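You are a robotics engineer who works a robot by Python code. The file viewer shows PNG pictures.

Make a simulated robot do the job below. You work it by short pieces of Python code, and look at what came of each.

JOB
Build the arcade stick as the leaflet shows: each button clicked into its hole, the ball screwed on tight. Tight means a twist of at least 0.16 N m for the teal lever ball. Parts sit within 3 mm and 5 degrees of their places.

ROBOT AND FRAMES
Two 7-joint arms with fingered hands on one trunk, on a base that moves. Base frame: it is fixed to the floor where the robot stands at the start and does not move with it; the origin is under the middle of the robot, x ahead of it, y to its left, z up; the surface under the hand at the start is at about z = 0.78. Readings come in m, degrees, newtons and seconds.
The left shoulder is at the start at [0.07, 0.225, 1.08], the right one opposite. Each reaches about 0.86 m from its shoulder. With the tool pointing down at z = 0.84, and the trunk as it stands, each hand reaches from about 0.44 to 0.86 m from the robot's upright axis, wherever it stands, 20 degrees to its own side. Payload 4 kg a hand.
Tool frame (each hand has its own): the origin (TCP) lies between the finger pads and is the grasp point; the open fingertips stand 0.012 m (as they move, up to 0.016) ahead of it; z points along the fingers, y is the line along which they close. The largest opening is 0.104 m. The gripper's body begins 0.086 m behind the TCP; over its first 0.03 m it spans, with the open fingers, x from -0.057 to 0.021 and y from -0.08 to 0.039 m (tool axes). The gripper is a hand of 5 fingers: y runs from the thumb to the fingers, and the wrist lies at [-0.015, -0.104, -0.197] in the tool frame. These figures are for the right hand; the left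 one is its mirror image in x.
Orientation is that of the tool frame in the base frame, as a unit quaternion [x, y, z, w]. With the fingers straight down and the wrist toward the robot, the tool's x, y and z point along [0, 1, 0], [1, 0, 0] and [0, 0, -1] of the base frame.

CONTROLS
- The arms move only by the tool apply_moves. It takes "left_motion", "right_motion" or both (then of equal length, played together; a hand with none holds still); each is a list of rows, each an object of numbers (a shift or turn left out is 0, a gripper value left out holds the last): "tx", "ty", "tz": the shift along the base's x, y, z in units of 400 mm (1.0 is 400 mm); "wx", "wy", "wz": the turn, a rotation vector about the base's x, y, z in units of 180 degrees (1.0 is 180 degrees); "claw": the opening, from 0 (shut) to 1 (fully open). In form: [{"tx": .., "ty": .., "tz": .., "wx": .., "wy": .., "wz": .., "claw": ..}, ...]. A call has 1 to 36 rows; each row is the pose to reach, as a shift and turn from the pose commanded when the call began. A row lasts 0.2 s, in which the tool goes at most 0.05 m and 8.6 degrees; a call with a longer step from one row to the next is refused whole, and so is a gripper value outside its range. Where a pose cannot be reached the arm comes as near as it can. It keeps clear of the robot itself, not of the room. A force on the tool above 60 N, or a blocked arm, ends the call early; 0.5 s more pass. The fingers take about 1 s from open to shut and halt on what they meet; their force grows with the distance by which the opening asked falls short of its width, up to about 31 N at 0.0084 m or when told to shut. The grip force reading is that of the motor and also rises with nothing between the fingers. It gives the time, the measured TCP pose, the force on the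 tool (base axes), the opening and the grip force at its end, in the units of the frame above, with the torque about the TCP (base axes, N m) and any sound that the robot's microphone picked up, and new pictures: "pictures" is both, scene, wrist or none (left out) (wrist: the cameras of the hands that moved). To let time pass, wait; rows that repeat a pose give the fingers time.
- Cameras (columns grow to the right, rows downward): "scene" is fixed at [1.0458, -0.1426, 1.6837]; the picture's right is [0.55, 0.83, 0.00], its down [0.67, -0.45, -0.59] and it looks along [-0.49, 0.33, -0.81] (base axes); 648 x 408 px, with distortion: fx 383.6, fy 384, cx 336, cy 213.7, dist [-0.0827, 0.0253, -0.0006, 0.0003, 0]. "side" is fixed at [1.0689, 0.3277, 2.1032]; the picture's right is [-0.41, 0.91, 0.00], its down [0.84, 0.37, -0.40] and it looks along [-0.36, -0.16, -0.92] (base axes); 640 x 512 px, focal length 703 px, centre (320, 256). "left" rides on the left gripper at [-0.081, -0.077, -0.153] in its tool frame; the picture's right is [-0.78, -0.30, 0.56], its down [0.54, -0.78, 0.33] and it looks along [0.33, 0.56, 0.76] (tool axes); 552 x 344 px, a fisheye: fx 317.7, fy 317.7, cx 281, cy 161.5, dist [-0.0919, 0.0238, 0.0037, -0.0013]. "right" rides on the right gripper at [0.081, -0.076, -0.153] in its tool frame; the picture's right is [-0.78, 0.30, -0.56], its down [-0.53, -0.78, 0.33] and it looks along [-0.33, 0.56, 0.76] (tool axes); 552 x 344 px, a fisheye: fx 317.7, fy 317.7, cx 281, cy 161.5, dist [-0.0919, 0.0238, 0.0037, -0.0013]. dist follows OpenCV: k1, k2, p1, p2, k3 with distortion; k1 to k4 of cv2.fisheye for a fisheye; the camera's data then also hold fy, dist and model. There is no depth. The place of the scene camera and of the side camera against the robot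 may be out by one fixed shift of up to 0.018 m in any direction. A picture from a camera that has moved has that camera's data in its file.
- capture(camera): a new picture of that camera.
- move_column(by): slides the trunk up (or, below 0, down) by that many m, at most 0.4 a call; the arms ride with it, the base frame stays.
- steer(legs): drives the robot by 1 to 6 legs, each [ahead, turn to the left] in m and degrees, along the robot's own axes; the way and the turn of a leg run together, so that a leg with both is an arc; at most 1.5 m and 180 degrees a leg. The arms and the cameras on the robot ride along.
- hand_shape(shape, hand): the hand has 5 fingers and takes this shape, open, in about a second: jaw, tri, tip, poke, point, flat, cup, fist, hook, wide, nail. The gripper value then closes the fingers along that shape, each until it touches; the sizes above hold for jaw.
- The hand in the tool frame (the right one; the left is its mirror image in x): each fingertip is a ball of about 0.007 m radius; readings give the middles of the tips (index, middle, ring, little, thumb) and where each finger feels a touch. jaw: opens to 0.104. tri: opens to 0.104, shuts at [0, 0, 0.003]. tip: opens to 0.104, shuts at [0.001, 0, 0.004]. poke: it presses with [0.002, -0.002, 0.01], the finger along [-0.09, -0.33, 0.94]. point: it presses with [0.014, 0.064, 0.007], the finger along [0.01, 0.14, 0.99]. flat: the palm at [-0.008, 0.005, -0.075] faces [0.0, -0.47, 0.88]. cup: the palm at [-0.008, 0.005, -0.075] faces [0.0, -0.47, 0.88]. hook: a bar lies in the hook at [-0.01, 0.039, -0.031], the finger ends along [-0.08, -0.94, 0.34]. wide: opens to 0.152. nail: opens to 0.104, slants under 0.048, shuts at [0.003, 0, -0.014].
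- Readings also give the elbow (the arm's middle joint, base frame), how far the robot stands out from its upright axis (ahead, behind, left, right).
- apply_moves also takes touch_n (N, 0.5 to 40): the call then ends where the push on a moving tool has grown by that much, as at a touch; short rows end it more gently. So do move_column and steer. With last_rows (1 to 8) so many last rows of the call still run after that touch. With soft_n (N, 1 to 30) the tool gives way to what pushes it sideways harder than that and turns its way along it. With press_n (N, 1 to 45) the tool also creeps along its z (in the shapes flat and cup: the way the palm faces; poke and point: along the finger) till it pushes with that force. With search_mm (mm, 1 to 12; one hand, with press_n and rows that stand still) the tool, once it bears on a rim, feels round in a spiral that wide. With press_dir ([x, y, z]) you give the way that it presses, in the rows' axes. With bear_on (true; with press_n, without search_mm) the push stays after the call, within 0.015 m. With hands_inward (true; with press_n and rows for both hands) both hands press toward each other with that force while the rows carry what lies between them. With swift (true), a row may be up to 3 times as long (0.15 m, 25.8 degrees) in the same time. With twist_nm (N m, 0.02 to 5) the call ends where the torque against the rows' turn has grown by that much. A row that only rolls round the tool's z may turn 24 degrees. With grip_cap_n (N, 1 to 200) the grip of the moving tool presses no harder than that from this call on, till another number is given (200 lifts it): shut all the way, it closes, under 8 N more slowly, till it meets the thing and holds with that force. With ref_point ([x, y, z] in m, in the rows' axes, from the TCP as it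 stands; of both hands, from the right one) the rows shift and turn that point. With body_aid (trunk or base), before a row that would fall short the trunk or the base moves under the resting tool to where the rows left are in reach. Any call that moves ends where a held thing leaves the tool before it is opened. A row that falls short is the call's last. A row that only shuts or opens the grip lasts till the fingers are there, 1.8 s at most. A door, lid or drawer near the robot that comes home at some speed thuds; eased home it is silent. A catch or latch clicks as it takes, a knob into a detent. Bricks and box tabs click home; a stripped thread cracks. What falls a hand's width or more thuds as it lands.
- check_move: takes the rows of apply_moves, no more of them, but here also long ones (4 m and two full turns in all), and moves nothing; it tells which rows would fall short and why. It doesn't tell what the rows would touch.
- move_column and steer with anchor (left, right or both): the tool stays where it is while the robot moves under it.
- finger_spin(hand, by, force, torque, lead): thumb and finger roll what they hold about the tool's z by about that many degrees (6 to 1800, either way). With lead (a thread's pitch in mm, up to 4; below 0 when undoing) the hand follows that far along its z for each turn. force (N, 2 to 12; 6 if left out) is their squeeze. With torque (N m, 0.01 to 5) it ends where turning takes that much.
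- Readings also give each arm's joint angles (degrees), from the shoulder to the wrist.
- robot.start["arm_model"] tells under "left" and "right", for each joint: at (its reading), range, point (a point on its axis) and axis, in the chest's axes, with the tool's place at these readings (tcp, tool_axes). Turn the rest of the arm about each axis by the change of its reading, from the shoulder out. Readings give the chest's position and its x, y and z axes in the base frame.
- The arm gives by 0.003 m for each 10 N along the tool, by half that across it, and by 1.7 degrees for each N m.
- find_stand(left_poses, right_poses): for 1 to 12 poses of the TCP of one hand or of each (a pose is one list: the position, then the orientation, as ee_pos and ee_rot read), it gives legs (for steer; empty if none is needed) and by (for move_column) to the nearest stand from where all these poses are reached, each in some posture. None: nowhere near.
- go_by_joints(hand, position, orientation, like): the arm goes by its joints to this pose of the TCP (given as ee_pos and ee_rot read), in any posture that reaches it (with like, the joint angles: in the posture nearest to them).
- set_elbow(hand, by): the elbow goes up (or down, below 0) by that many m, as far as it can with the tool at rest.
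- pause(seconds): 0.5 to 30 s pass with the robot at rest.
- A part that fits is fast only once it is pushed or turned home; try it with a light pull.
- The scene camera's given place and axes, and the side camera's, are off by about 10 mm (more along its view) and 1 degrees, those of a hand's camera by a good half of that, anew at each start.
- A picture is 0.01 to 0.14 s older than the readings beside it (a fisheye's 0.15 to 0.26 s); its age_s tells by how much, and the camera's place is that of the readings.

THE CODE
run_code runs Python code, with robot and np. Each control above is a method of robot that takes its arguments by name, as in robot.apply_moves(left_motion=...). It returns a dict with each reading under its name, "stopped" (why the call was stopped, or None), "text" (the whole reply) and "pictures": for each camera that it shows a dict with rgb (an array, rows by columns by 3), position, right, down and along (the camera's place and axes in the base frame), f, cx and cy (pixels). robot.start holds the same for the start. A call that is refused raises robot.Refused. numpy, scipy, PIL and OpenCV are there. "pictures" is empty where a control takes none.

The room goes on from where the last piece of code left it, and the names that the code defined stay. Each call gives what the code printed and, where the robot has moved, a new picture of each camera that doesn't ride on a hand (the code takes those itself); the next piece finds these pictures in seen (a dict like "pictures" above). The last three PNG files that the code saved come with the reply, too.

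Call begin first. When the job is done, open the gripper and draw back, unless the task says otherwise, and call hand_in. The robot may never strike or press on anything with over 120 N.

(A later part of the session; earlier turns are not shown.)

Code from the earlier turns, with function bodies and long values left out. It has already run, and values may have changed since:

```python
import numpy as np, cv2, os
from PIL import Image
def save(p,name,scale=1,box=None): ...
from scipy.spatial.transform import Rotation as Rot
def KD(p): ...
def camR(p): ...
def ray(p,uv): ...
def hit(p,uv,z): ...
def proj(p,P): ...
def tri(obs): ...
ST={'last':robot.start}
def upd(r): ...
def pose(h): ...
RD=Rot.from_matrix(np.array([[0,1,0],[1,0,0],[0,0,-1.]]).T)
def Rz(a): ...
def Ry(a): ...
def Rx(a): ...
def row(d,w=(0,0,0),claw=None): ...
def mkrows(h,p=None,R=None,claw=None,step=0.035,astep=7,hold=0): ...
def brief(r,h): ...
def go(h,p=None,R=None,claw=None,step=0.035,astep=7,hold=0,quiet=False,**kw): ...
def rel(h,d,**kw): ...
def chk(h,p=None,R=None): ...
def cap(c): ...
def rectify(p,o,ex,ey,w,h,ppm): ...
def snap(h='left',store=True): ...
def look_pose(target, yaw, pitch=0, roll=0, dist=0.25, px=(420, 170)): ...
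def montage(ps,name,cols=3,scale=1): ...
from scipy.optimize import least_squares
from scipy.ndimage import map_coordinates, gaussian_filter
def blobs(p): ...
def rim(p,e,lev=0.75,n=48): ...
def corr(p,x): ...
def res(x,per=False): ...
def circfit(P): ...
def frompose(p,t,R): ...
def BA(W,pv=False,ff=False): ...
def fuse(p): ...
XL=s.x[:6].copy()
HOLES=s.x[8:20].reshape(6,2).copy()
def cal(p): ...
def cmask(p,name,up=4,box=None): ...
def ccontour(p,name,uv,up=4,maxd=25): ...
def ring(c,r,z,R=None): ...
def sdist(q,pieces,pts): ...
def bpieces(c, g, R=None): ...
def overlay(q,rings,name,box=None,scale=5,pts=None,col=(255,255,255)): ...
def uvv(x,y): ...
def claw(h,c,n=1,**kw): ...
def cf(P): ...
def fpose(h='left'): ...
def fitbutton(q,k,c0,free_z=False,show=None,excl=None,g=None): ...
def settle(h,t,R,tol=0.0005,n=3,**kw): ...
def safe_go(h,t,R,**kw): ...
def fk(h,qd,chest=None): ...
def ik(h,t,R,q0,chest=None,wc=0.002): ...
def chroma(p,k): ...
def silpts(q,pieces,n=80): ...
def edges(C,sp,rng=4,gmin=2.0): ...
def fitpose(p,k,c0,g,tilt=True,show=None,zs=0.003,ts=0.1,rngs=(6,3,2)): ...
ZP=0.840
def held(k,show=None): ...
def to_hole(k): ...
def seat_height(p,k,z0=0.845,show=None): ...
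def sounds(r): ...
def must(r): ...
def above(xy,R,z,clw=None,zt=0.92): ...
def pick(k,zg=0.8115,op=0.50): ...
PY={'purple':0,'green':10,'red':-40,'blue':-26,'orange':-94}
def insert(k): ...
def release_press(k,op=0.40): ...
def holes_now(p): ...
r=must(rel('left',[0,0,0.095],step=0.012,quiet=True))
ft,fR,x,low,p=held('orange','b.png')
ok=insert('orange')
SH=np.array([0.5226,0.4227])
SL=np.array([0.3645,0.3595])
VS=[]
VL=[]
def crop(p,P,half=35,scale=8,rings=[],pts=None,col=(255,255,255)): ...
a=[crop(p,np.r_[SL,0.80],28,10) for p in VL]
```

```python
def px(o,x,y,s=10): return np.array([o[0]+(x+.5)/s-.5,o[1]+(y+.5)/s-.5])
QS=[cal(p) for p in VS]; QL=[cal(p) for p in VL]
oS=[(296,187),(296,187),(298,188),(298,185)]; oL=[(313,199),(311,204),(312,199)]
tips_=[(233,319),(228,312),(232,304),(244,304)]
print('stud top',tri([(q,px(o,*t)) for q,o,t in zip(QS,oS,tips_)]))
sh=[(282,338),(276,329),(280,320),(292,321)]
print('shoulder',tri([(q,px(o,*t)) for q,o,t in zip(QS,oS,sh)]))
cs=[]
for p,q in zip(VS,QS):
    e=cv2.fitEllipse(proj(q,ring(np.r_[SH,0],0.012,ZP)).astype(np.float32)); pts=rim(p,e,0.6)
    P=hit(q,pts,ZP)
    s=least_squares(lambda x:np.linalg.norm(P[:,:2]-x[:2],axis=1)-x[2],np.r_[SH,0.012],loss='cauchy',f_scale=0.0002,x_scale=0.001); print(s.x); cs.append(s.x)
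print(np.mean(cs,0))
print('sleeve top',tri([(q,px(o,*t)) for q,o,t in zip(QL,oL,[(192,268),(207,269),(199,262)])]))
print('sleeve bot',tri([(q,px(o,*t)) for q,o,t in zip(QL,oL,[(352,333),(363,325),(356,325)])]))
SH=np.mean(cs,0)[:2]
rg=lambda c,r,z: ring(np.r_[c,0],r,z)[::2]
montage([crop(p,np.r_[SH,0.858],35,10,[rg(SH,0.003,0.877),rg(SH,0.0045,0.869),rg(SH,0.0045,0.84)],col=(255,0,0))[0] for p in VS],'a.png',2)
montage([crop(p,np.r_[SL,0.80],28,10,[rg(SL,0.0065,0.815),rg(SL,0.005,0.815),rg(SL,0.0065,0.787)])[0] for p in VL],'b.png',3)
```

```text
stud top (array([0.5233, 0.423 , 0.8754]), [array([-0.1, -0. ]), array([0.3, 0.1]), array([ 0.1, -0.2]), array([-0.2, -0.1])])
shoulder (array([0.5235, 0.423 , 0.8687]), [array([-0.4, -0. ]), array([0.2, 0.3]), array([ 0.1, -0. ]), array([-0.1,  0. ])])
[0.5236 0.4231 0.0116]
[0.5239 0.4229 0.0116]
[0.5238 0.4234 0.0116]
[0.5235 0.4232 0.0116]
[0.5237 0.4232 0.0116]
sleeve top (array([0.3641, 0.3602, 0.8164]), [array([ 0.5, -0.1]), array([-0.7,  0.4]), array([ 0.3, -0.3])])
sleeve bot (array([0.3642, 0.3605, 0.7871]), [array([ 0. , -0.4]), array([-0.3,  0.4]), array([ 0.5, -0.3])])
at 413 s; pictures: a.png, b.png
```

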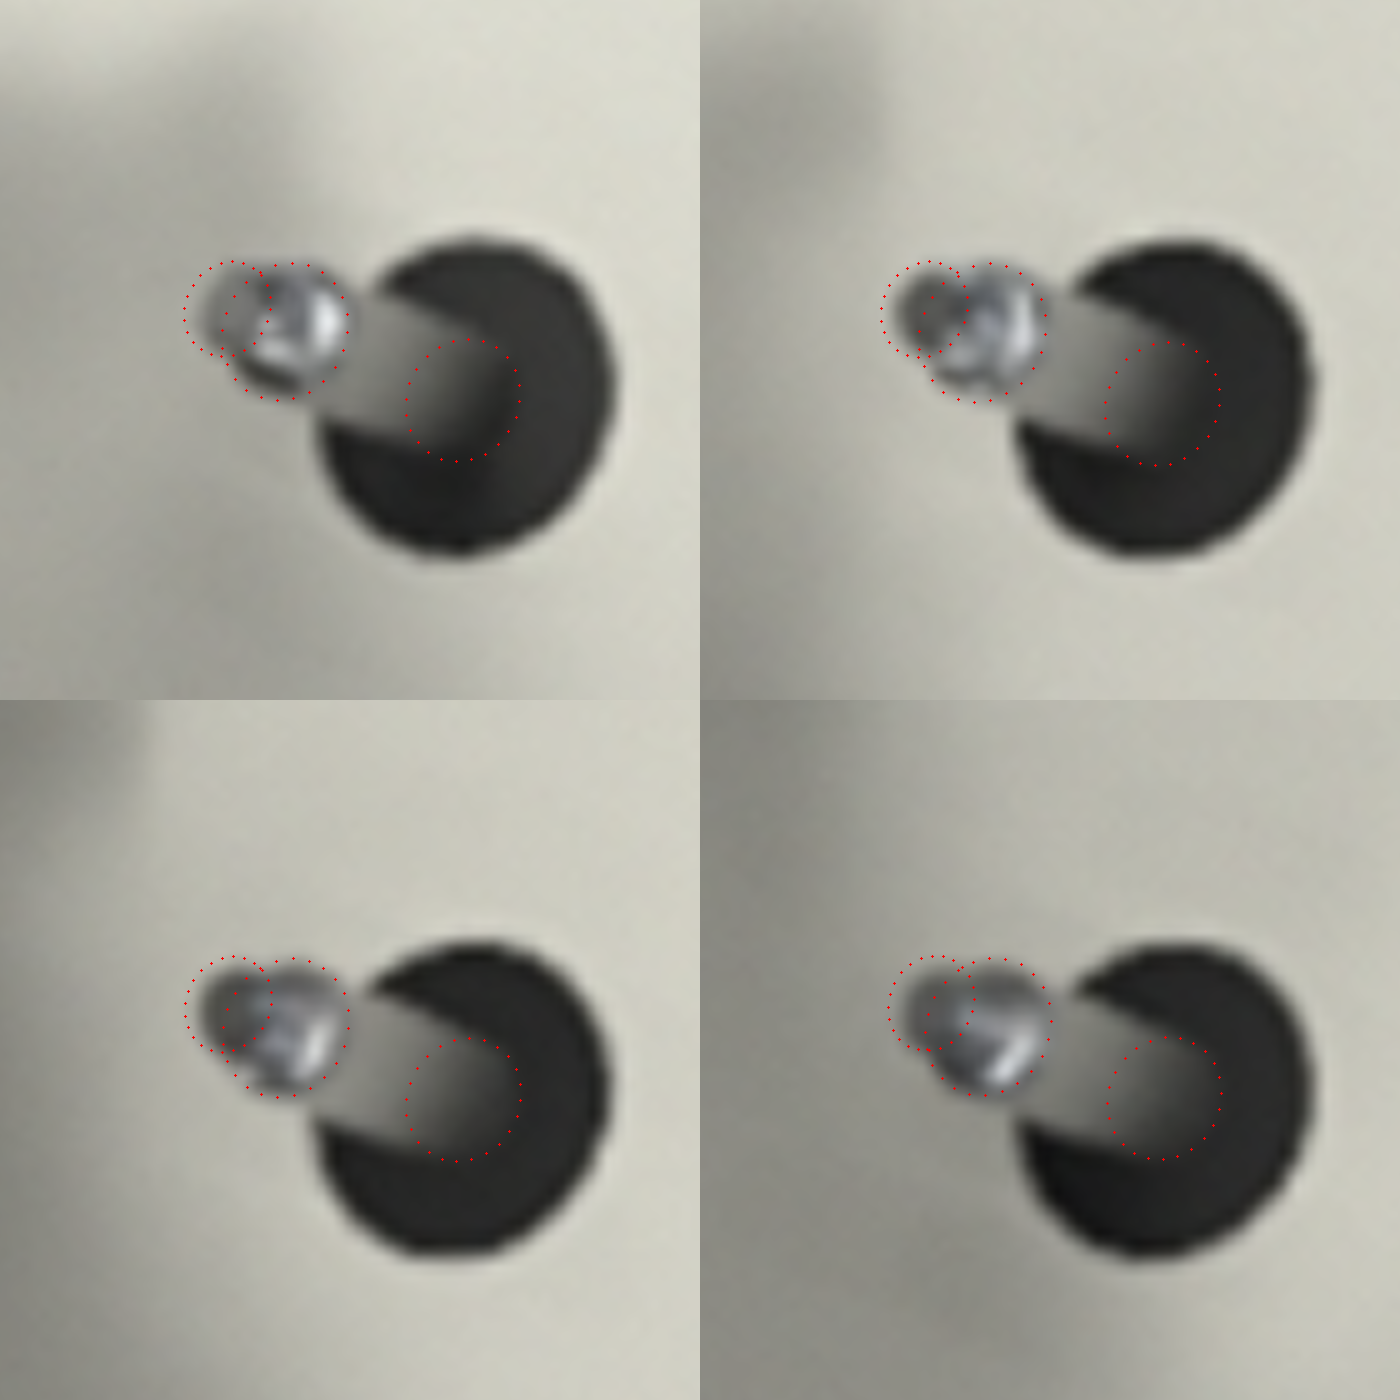

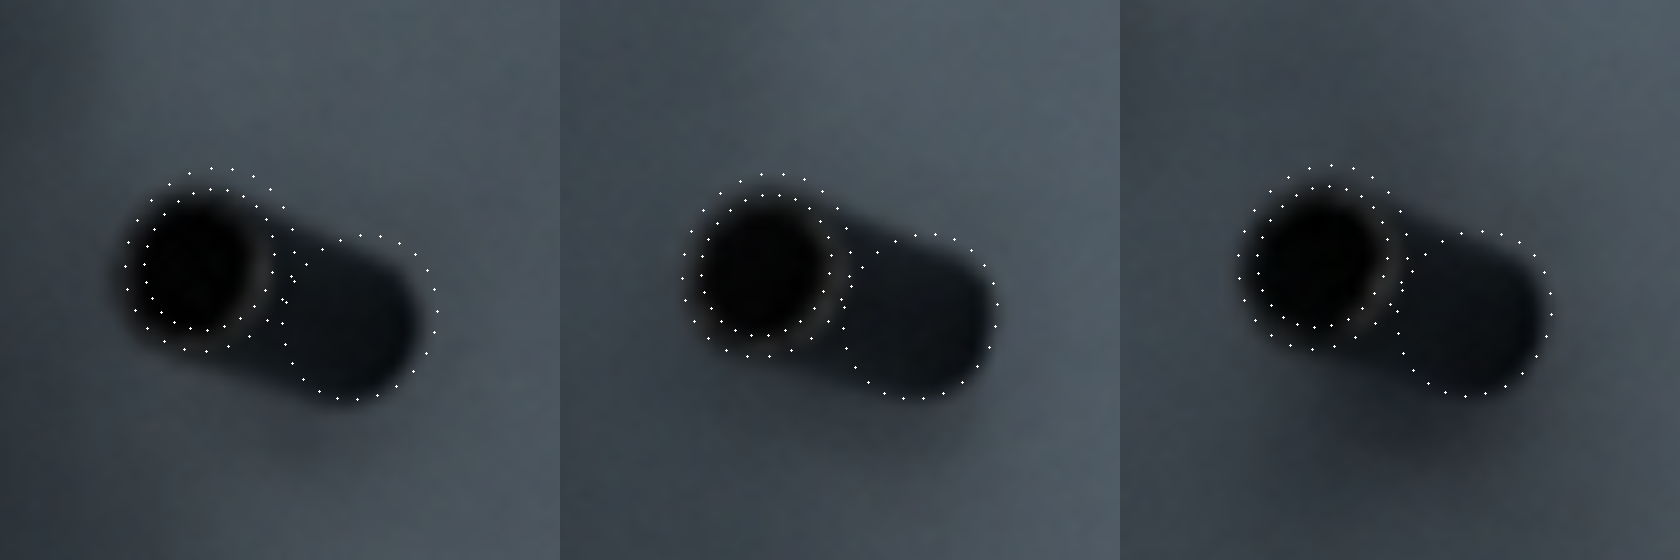

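```python
SH=np.array([0.5236,0.4231]); SL=np.array([0.3642,0.3603])
R=Rz(-55)*RD
must(safe_go('left',np.r_[SL,0.88],R,quiet=True))
upd(robot.hand_shape(shape='tip',hand='left')); claw('left',0.25)
must(safe_go('left',np.r_[SL,0.84],R,quiet=True,hold=1))
ft,fR,p=settle('left',np.r_[SL,0.84],R); print(ft,p['tips'])
a=crop(p,np.r_[SL,0.82],50,8,[rg(SL,0.00625,0.816),rg(SL,0.00625,0.787)])[0]
r=must(rel('left',np.r_[SL,0.8125]-ft,step=0.005,touch_n=4,hold=2)); print(r.get('left_touch'))
ft,fR,p=fpose(); print(ft,p['tips'])
b=crop(p,np.r_[SL,0.81],50,8,[rg(SL,0.00625,0.816),rg(SL,0.00625,0.787)])[0]
montage([a,b],'a.png',2)
```

```text
[0.3652 0.3613 0.839 ] [[-0.0009  0.0201  0.0041]
 [ 0.0088 -0.0042 -0.0476]
 [ 0.0256 -0.0068 -0.0547]
 [ 0.036  -0.008  -0.0624]
 [-0.0001 -0.0206  0.0035]]
left t 422.9 pos [0.3649 0.3589 0.8123] rot [0.954 0.301 0.004 0.002] F [-0.4, 0.6, 0.2] M [0.01, -0.01, 0.0] w 0.0262 gf 0.0 stopped None
   > left_mean force: [-0.19, 0.24, 0.16]
   > right_mean force: [-0.01, 0.37, 0.23]
   > left joints allow a turn about the tool's z of: [170.0, -70.0]
None
[0.3638 0.3586 0.8128] [[-0.0009  0.0201  0.0041]
 [ 0.0088 -0.0042 -0.0476]
 [ 0.0256 -0.0068 -0.0547]
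 [ 0.036  -0.008  -0.0624]
 [-0.0001 -0.0206  0.0035]]
at 423 s; pictures: scene, side, a.png
```

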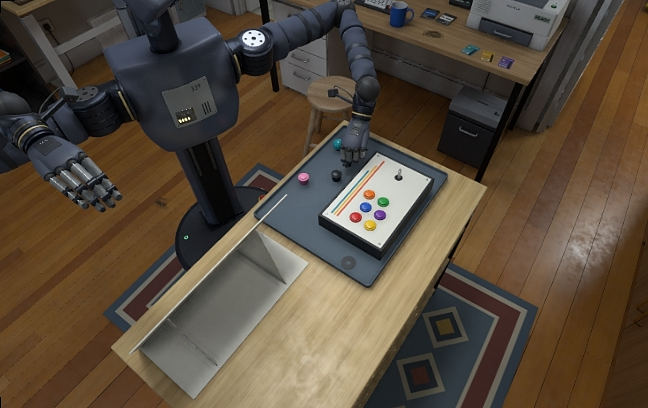

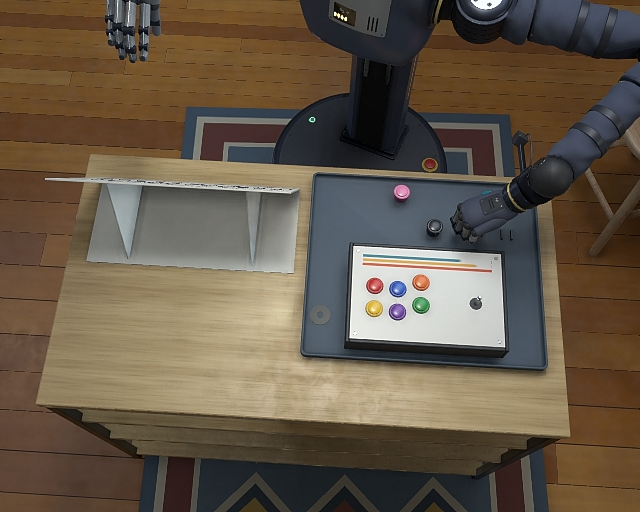

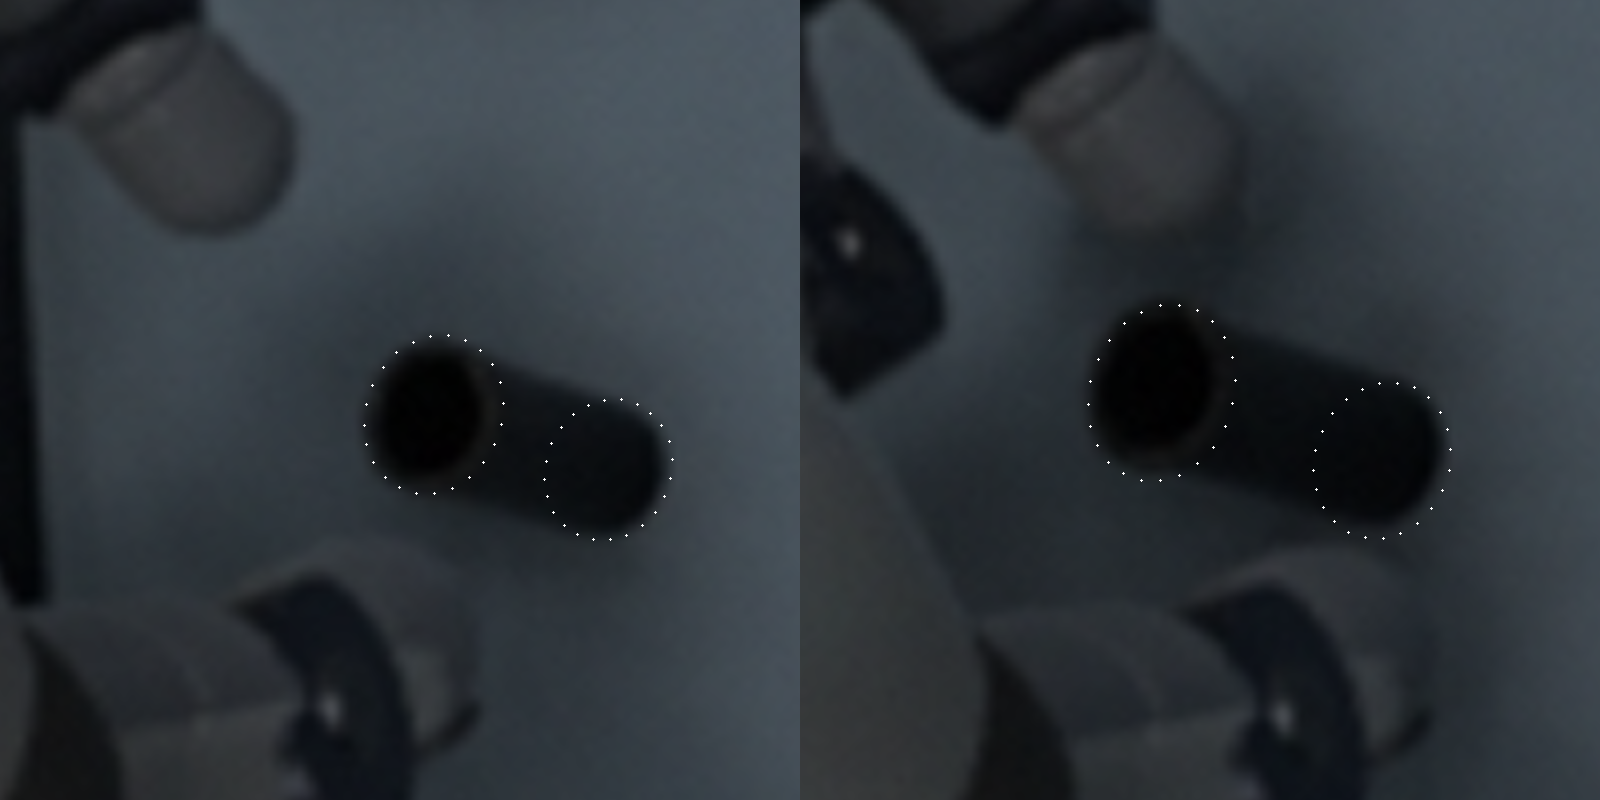

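```python
def toolcam(p):
    q=corr(frompose(p,np.zeros(3),Rot.identity()),XL); return q
def sleeve_top_tool(p,zt,guess):
    q=toolcam(p); uv=proj(q,np.r_[guess,zt]); g=gaussian_filter(p['rgb'].astype(float).mean(2),0.5)
    x0,y0=int(uv[0])-14,int(uv[1])-14; w=g[y0:y0+29,x0:x0+29]; w=cv2.resize(w,None,fx=4,fy=4,interpolation=cv2.INTER_CUBIC)
    m=w<w.min()+3.5; n,lab,stt,cen=cv2.connectedComponentsWithStats(m.astype(np.uint8)); j=1+np.argmax(stt[1:,4])
    c=(cen[j]+.5)/4-.5+[x0,y0]; return hit(q,c,zt),stt[j,4]/16
print(sleeve_top_tool(p,0.8125-0.816,[0,0]))
upd(robot.apply_moves(left_motion=[row((0.0005,0.0013,0))]*3))
ft,fR,p=fpose(); print(ft,sleeve_top_tool(p,0.8125-0.816,[0,0]))
r=claw('left',0.17,2); ft,fR,p=fpose(); print(p['tips'][[0,4]],r['left_width'],sleeve_top_tool(p,0.8125-0.816,[0,0]))
a=crop(p,np.r_[SL,0.81],50,8,[rg(SL,0.00625,0.816),rg(SL,0.00625,0.787)])[0]
Image.fromarray(np.clip(a.astype(float)*2,0,255).astype(np.uint8)).save('a.png')
```

```text
(array([ 0.0011, -0.0006, -0.0035]), np.float64(135.6875))
[0.3636 0.3598 0.8128] (array([-0.0004,  0.0007, -0.0035]), np.float64(135.9375))
[[ 0.0001  0.0168  0.0033]
 [ 0.0003 -0.0167  0.0029]] 0.016 (array([-0.0004,  0.0007, -0.0035]), np.float64(144.375))
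at 426 s; pictures: scene, side, a.png
```

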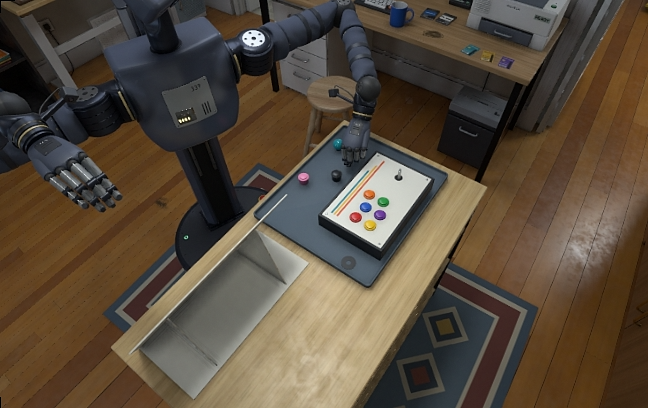

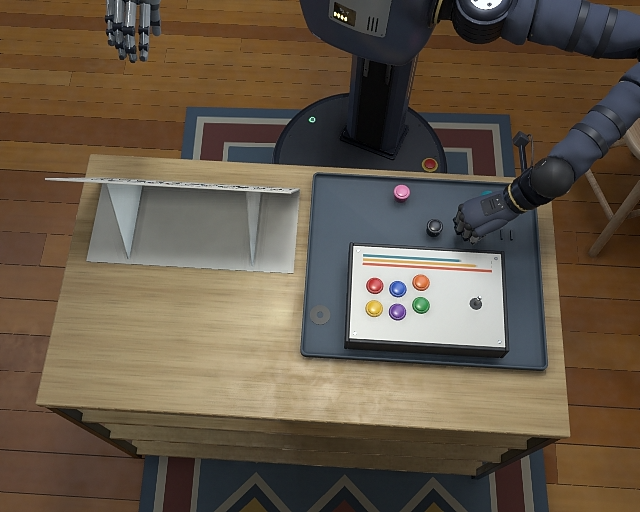

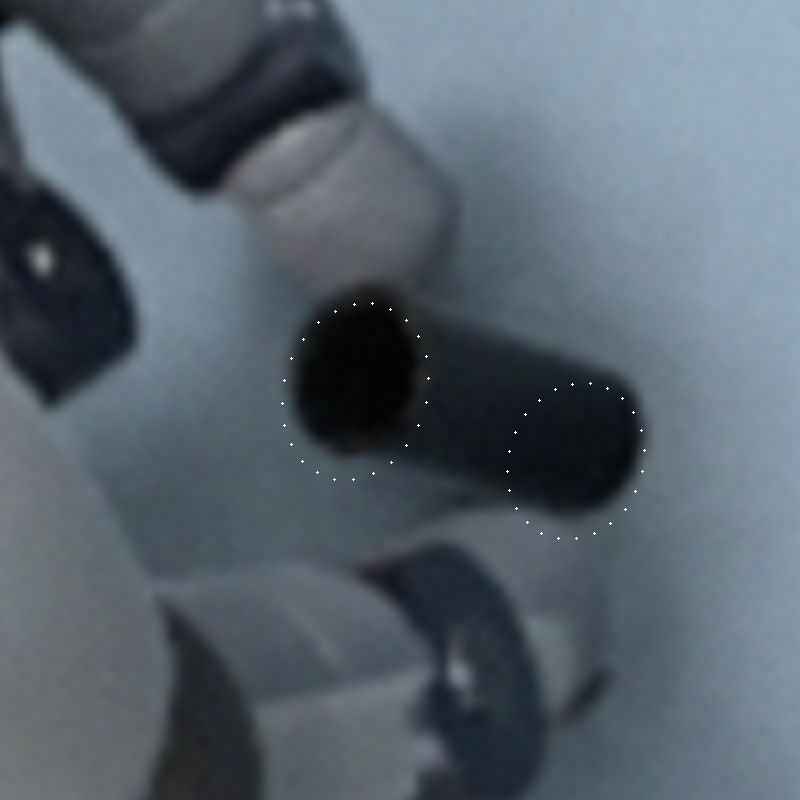

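```python
r=claw('left',0.0,1,grip_cap_n=5); brief(r,'left')
ft,fR,p=fpose(); print(p['tips'][[0,4]],sleeve_top_tool(p,0.8125-0.816,[0,0]))
a=crop(p,ft+[0,0,-0.005],50,8)[0]; a=np.clip(a.astype(float)*2,0,255).astype(np.uint8)
assert r['left_width']>0.006
must(rel('left',[0,0,0.10],step=0.012))
must(safe_go('left',[0.50,0.40,0.915],Rz(-20)*RD,hold=2,step=0.025))
ft,fR,p=fpose(); print(ft,p['tips'][[0,4]]); b,o=crop(p,ft+[0,0,-0.005],50,8); print(o)
montage([a,b],'a.png',2)
```

```text
left t 427.0 pos [0.3628 0.36   0.8126] rot [0.954 0.301 0.004 0.002] F [-0.9, 0.3, 0.2] M [-0.01, 0.02, -0.03] w 0.0061 gf 4.8 stopped None
   > left_mean force: [0.26, -0.39, 0.12]
   > left_touch: [[-0.0007, 0.0054, 0.0038], -, -, -, [-0.0004, -0.0058, 0.0031]]
   > right_mean force: [0.28, -0.01, -0.03]
   > left joints allow a turn about the tool's z of: [170.0, -70.0]
[[-0.0013  0.0105  0.0045]
 [ 0.0002 -0.0116  0.0031]] (array([ 0.0004, -0.0004, -0.0035]), np.float64(88.1875))
left t 429.9 pos [0.363  0.3601 0.9141] rot [0.954 0.301 0.004 0.002] F [0.4, -0.9, -0.2] M [0.01, -0.01, -0.02] w 0.0044 gf 5.4 stopped None
   > left_touch: [[-0.0011, 0.0058, 0.004], -, -, -, [0.0004, -0.0066, 0.0027]]
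   > left joints allow a turn about the tool's z of: [170.0, -60.0]
left t 431.8 pos [0.5026 0.4005 0.9157] rot [ 0.818  0.575 -0.003  0.003] F [-0.8, -0.1, -0.8] M [-0.02, -0.01, 0.0] w 0.0044 gf 4.9 stopped None
   > left_mean force: [0.05, 0.07, 0.02]
   > left_touch: [[-0.001, 0.0059, 0.0044], -, -, -, [0.0003, -0.0068, 0.0031]]
   > right_mean force: [0.21, -0.08, 0.17]
   > left joints allow a turn about the tool's z of: [170.0, -170.0]
[0.5028 0.4005 0.9157] [[-0.0013  0.0105  0.0045]
 [ 0.0002 -0.0116  0.0031]]
(229, 171)
at 432 s; pictures: scene, side, a.png
```

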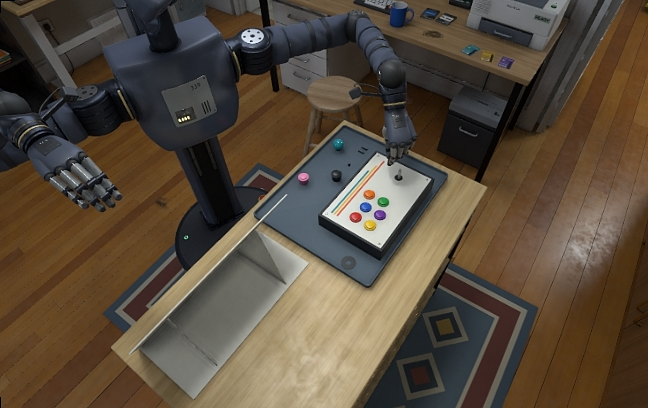

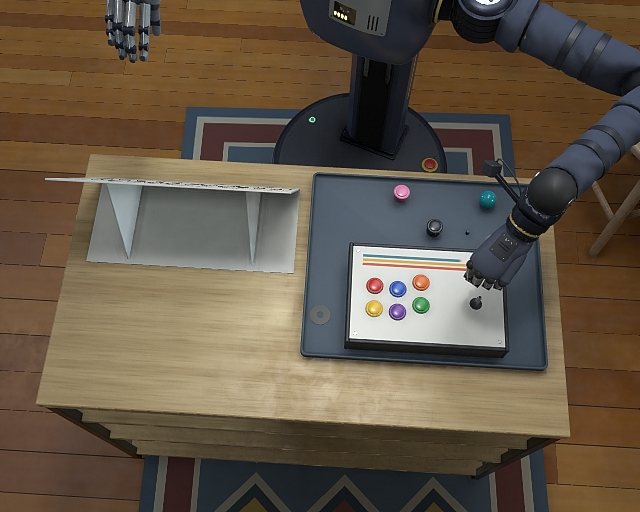

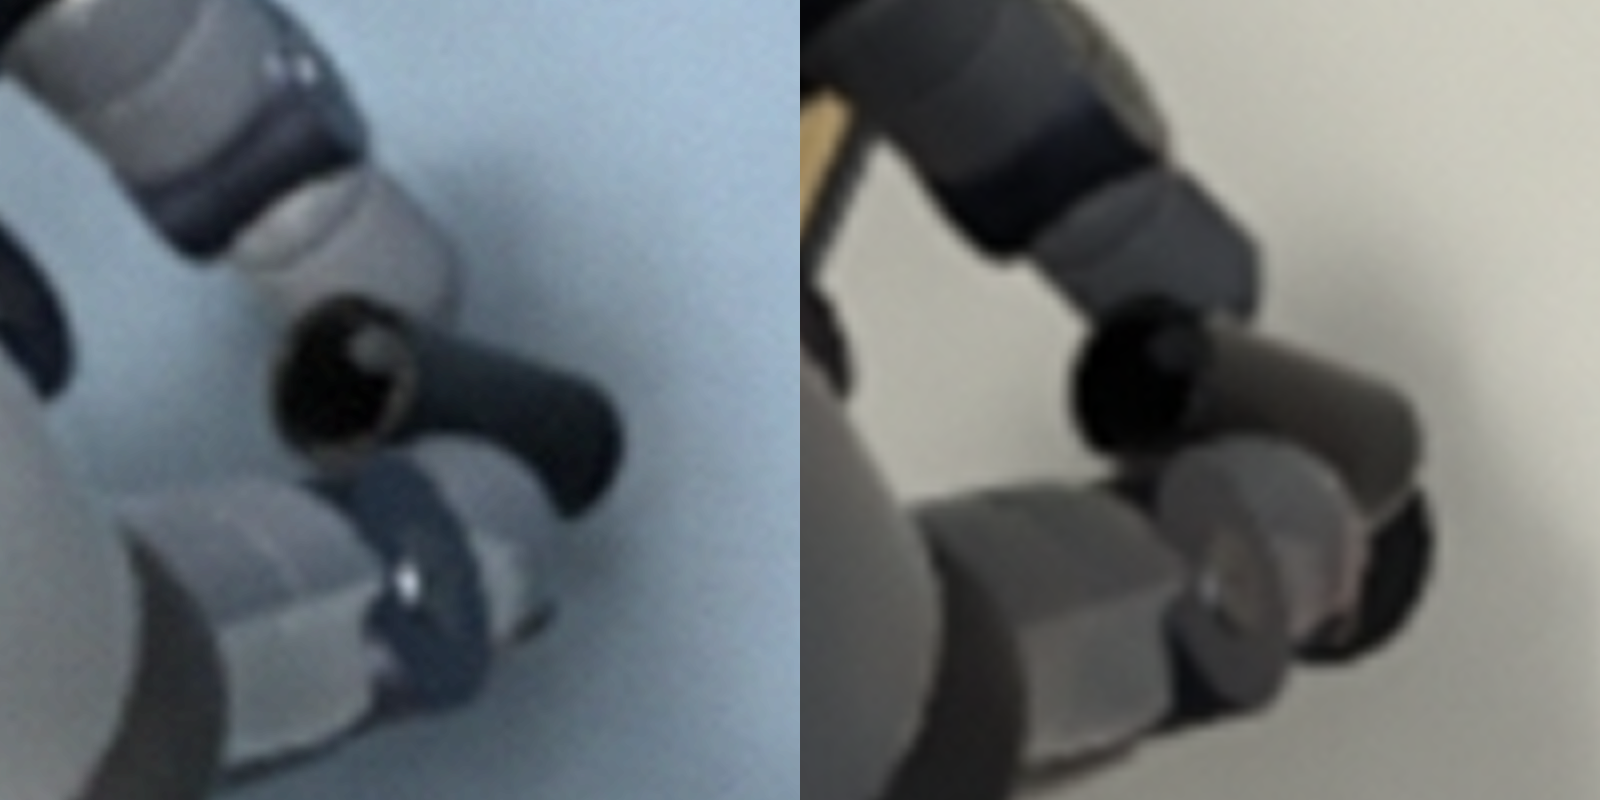

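```python
qt=toolcam(p)
top=hit(qt,px((229,171),344,382,8),-0.0035); print(top)
def tube(top,bot,r=0.0061): return [np.r_[ring(top,r,0),ring(bot,r,0)]]
edge=np.array([px((229,171),x-800,y,8) for x,y in [(1260,335),(1320,357),(1380,382),(1410,408),(1422,445),(1414,482),(1392,510)]])
s=least_squares(lambda x: sdist(qt,tube(top,np.r_[x,0.0255]),edge),[0,0],x_scale=0.001); bot=np.r_[s.x,0.0255]; print(bot,s.fun)
a=overlay(qt,[ring(top,.0061,0),ring(bot,.0061,0)],'a.png',(229,171,329,271),8,edge,(255,0,0))
R=Rz(-20)*RD
tgt=np.r_[SH,0.8755+0.004]-R.apply(bot)
must(safe_go('left',np.r_[tgt[:2],0.915],R,hold=1,quiet=True))
ft,fR,p=settle('left',tgt,R); print(ft,tgt)
b,o=crop(p,ft+[0,0,-0.03],50,9,[rg(SH,0.003,0.8755),rg(SH,0.0116,0.84),ring(ft+fR.apply(bot),0.0061,0)],col=(255,0,0)); Image.fromarray(b).save('b.png')
```

```text
[-0.0007 -0.0002 -0.0035]
[ 0.0001 -0.      0.0255] [-0.1943  0.0538 -0.043  -0.0891  0.1579  0.0868 -0.1989]
[0.5225 0.423  0.9048] [0.5236 0.423  0.905 ]
at 436 s; pictures: scene, side, a.png, b.png
```

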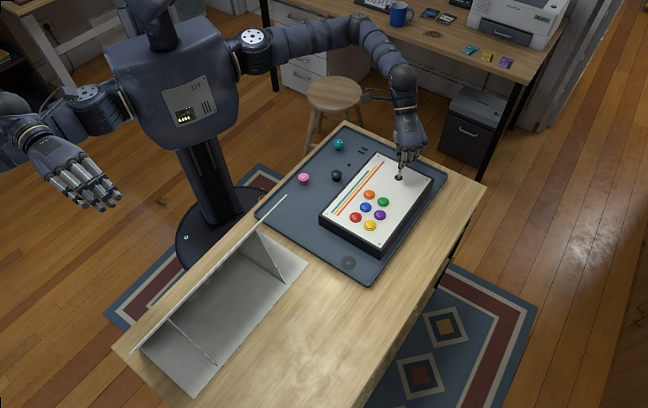

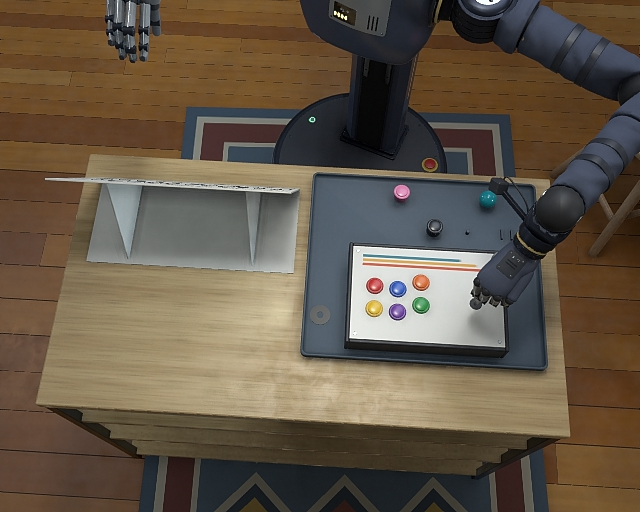

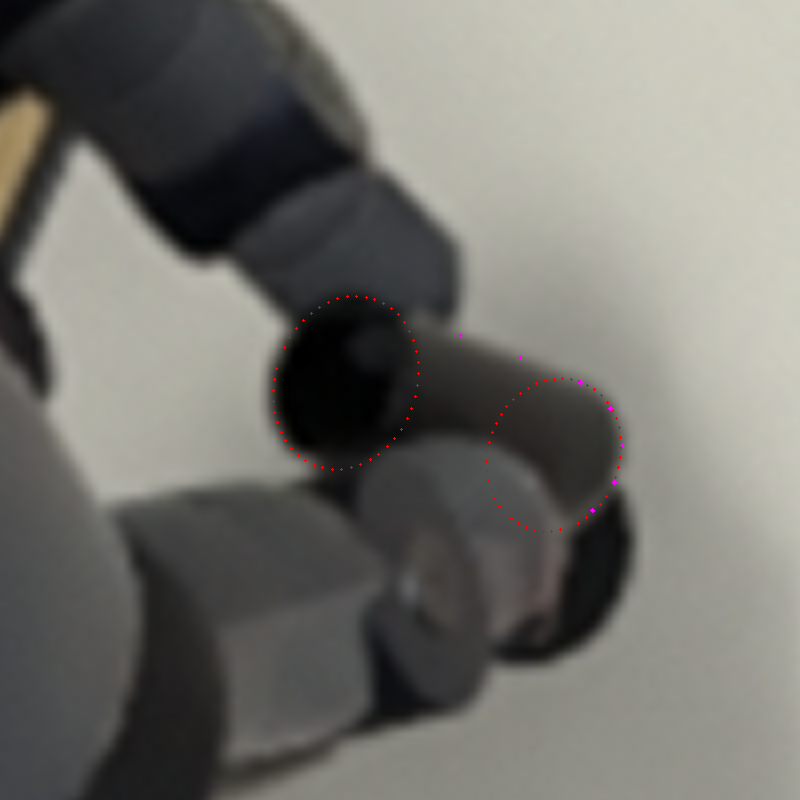

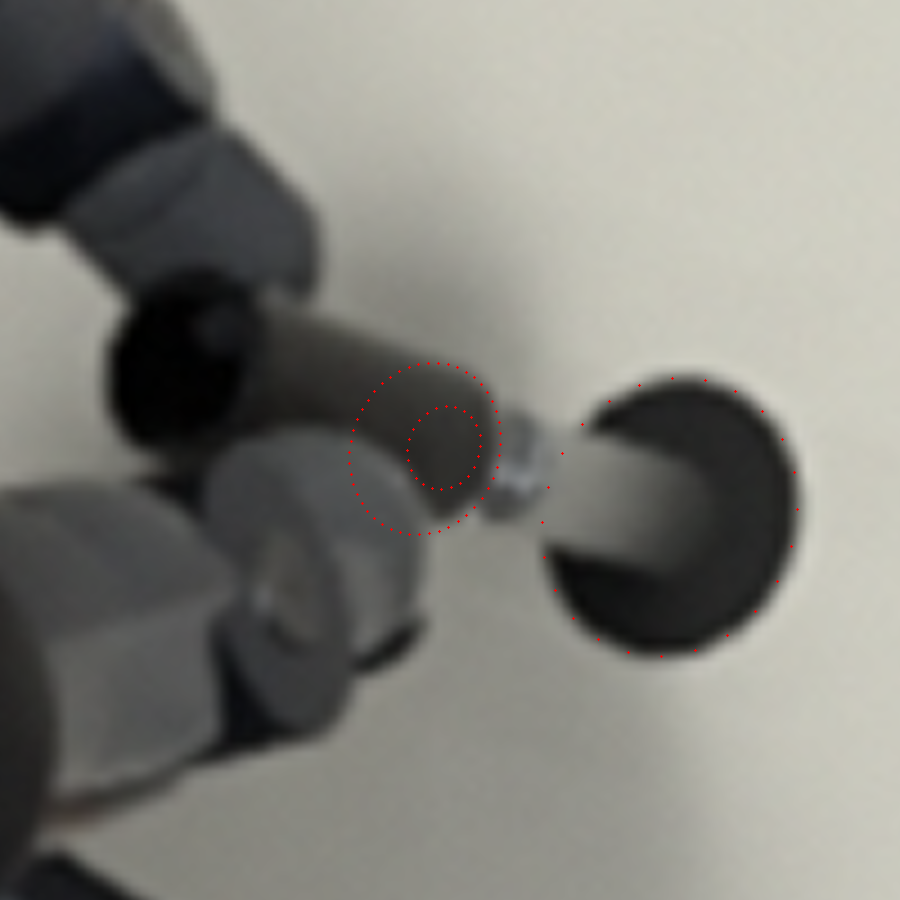

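```python
def shaft_now(p,q=None):
    q=q or cal(p)
    e=cv2.fitEllipse(proj(q,ring(np.r_[SH,0],0.0116,ZP)).astype(np.float32)); pts=rim(p,e,0.6); P=hit(q,pts,ZP)
    s=least_squares(lambda x:np.linalg.norm(P[:,:2]-x[:2],axis=1)-0.0116,SH,loss='cauchy',f_scale=0.0002,x_scale=0.001); return s.x
for i in range(4):
    ft,fR,p=fpose(); d=shaft_now(p)-(ft+fR.apply(bot))[:2]; print(d*1000)
    if np.linalg.norm(d)<0.0004: break
    upd(robot.apply_moves(left_motion=[row((d[0]*.8,d[1]*.8,0))]*3))
for i in range(20):
    r=upd(robot.apply_moves(left_motion=[row((0,0,-0.002))]*3))
    print(i,r['left_ee_pos'],r['left_mean force'],sounds(r),r['left_touch'][0],r['stopped'])
    if np.linalg.norm(r['left_mean force'])>1.3 or r['left_ee_pos'][2]<0.866 or r['stopped']: break
ft,fR,p=fpose(); b,o=crop(p,ft+[0,0,-0.02],50,9,[rg(SH,0.0116,0.84),ring(ft+fR.apply(bot),0.0061,0),ring(ft+fR.apply(top),0.0061,0)],col=(255,0,0)); Image.fromarray(b).save('b.png')
```

```text
[ 0.8434 -0.0093]
[0.2325 0.6375]
[-0.2813 -0.0709]
0 [0.5236, 0.4251, 0.904] [0.0, 0.04, -0.25] [] [-0.001, 0.0059, 0.0037] None
1 [0.5241, 0.4229, 0.9018] [0.05, 0.16, -0.33] [] [-0.0008, 0.0057, 0.0042] None
2 [0.5235, 0.4233, 0.9004] [-0.13, -0.19, -0.12] [] [-0.0004, 0.0058, 0.0036] None
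3 [0.5235, 0.424, 0.8981] [-0.08, 0.2, -0.09] [] [-0.0011, 0.0064, 0.0046] None
4 [0.524, 0.4244, 0.8944] [0.17, 0.0, -0.06] [] [-0.0005, 0.0062, 0.004] None
5 [0.5243, 0.4233, 0.8932] [-0.32, -0.1, -0.07] [] [-0.0014, 0.0063, 0.0035] None
6 [0.5234, 0.4232, 0.8919] [-0.19, -0.01, 0.04] [] [-0.0016, 0.0057, 0.0043] None
7 [0.5224, 0.4237, 0.8889] [0.39, -0.21, -0.16] [] [-0.0011, 0.0061, 0.0042] None
8 [0.523, 0.425, 0.8878] [0.47, -0.34, 0.01] [] [-0.0004, 0.0059, 0.0036] None
9 [0.5241, 0.4238, 0.8865] [0.03, -0.15, 0.19] [] [-0.0011, 0.0063, 0.0042] None
10 [0.5245, 0.4244, 0.8845] [0.05, 0.2, 0.35] [] [-0.0013, 0.0064, 0.0043] None
11 [0.5245, 0.4232, 0.8825] [0.04, -0.12, 0.56] [] [-0.0012, 0.0049, 0.0041] None
12 [0.5235, 0.4238, 0.8806] [0.1, -0.05, 0.28] [] [-0.0005, 0.0064, 0.0045] None
13 [0.5231, 0.4233, 0.8766] [0.46, -0.05, -0.01] [] [-0.0012, 0.0058, 0.0041] None
14 [0.5238, 0.4245, 0.8755] [0.29, 0.05, 0.09] [] [-0.0016, 0.0057, 0.0043] None
15 [0.5253, 0.4231, 0.8728] [0.88, 0.33, 0.59] [] [-0.0012, 0.006, 0.0046] None
16 [0.5239, 0.4237, 0.8717] [0.71, 0.08, 0.03] [] [-0.0011, 0.0064, 0.0047] None
17 [0.5244, 0.4236, 0.8692] [0.23, 0.33, -0.48] [] [-0.0019, 0.0063, 0.0042] None
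18 [0.5238, 0.4227, 0.868] [0.21, -0.09, 0.35] [] [-0.0009, 0.0059, 0.004] None
19 [0.5235, 0.4241, 0.8647] [0.28, 0.0, 0.06] [] [-0.0002, 0.0065, 0.0036] None
at 454 s; pictures: scene, side, b.png
```

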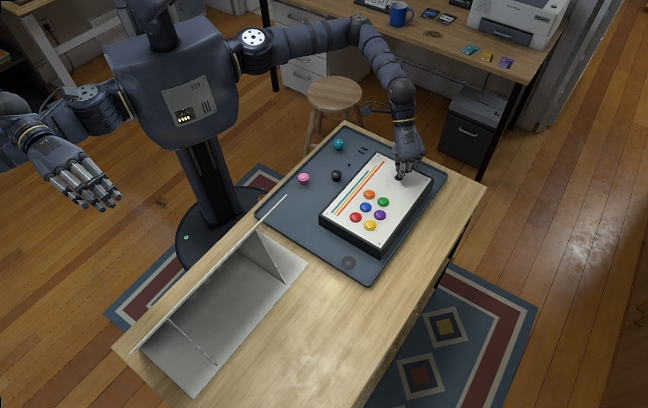

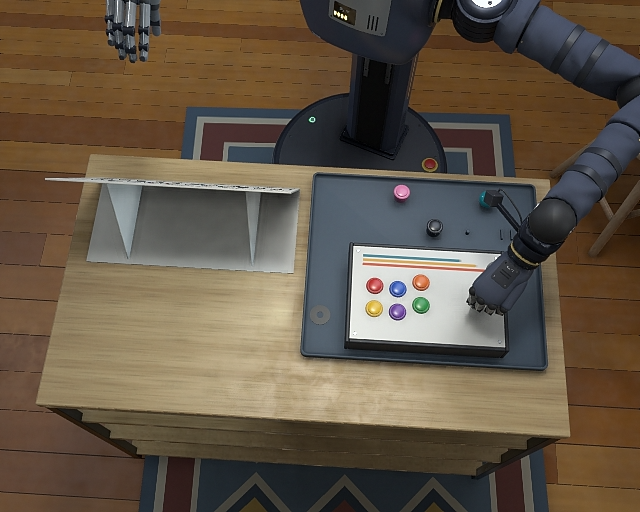

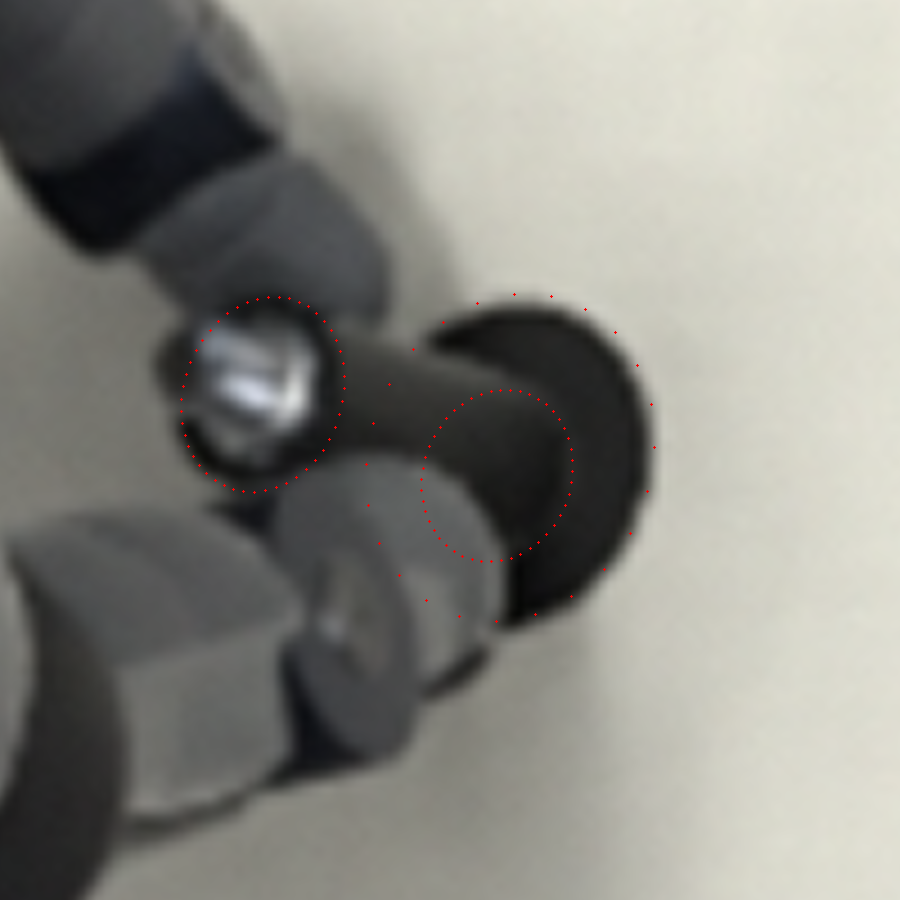

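```python
for i in range(12):
    r=upd(robot.apply_moves(left_motion=[row((0,0,-0.001))]*3))
    print(i,r['left_ee_pos'],r['left_mean force'],sounds(r),r.get('left_touch'),r['stopped'])
    if r['left_mean force'][2]>5 or r['left_ee_pos'][2]<0.856 or r['stopped']: break
ft,fR,p=fpose(); b,o=crop(p,ft+[0,0,-0.015],50,9,[rg(SH,0.0116,0.84)],col=(255,0,0)); Image.fromarray(b).save('b.png')
```

```text
0 [0.523, 0.4227, 0.8651] [0.01, 0.31, 0.97] [] [[-0.0011, 0.0058, 0.005], None, None, None, [0.0003, -0.0043, 0.0024]] None
1 [0.5232, 0.4227, 0.8647] [0.0, 1.19, 2.21] [] [[-0.0007, 0.006, 0.005], None, None, None, [0.0006, -0.0054, 0.0033]] None
2 [0.5251, 0.4227, 0.8645] [0.44, 1.01, 2.06] [] [[-0.0007, 0.0064, 0.0036], None, None, None, [0.0004, -0.0052, 0.0027]] None
3 [0.525, 0.4225, 0.864] [0.56, 1.56, 3.72] [] [[-0.001, 0.006, 0.0043], None, None, None, [0.0003, -0.0064, 0.0033]] None
4 [0.5251, 0.4227, 0.8641] [0.04, 1.16, 4.42] [] [[-0.0008, 0.0064, 0.0047], None, None, None, [-0.0001, -0.0059, 0.0038]] None
5 [0.5243, 0.4251, 0.8615] [0.24, 1.09, 5.68] [] [[-0.0014, 0.0053, 0.0042], None, None, None, [-0.0002, -0.0057, 0.0027]] None
at 459 s; pictures: scene, side, b.png
```

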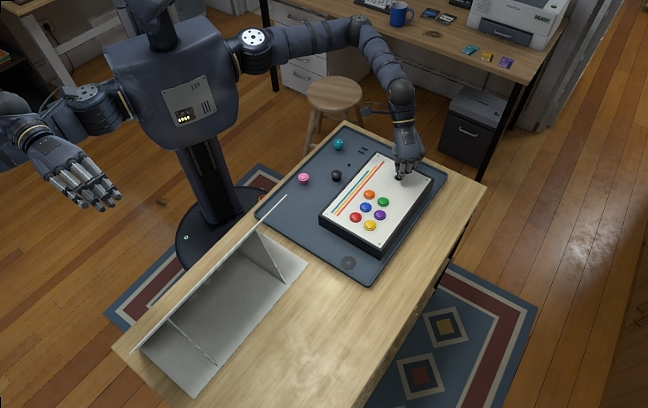

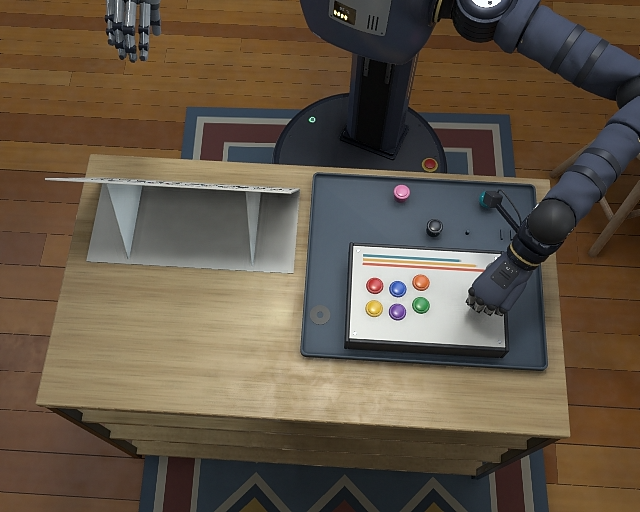

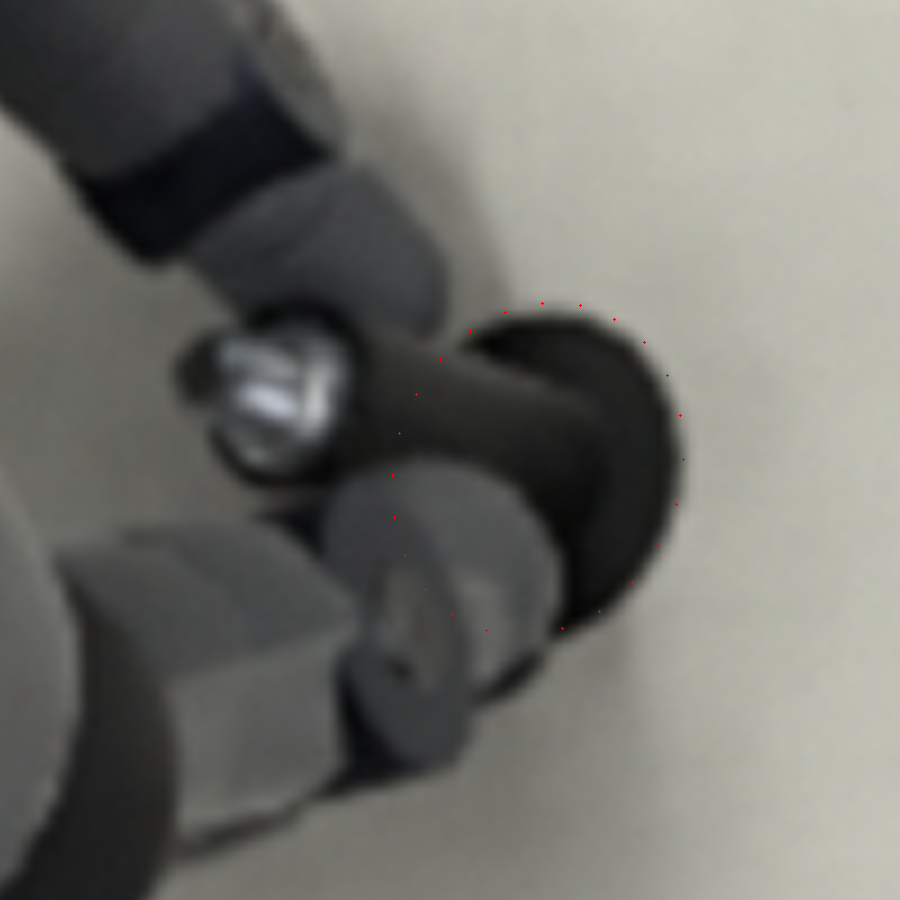

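```python
upd(robot.apply_moves(left_motion=[row((0,0,0.003))]*2))
r=claw('left',0.3,2); print(sounds(r))
must(rel('left',[0,0,0.05],step=0.01,quiet=True,hold=1))
ft,fR,p=fpose(); a,o=crop(p,np.r_[SH,0.858],35,10,[rg(SH,0.0061,0.869)],col=(255,0,0))
WA=np.array([0.6477,0.158]); VW=[]
must(safe_go('left',[0.62,0.22,0.92],Rz(-30)*RD,quiet=True,claw=0.6))
for y,z in((-35,0.875),(0,0.875),(10,0.86)):
    R=Rz(y)*RD
    must(safe_go('left',np.r_[WA+R.apply([0.005,0,0])[:2],z],R,quiet=True,hold=1,touch_n=5)); VW.append(snap(store=False))
bs=[crop(p,np.r_[WA,0.788],35,10) for p in VW]; print([o for _,o in bs])
montage([a]+[b for b,_ in bs],'a.png',2); save(VW[-1],'l.png',2)
```

```text
[]
[(305, 201), (309, 203), (299, 199)]
at 474 s; pictures: scene, side, a.png, l.png
```

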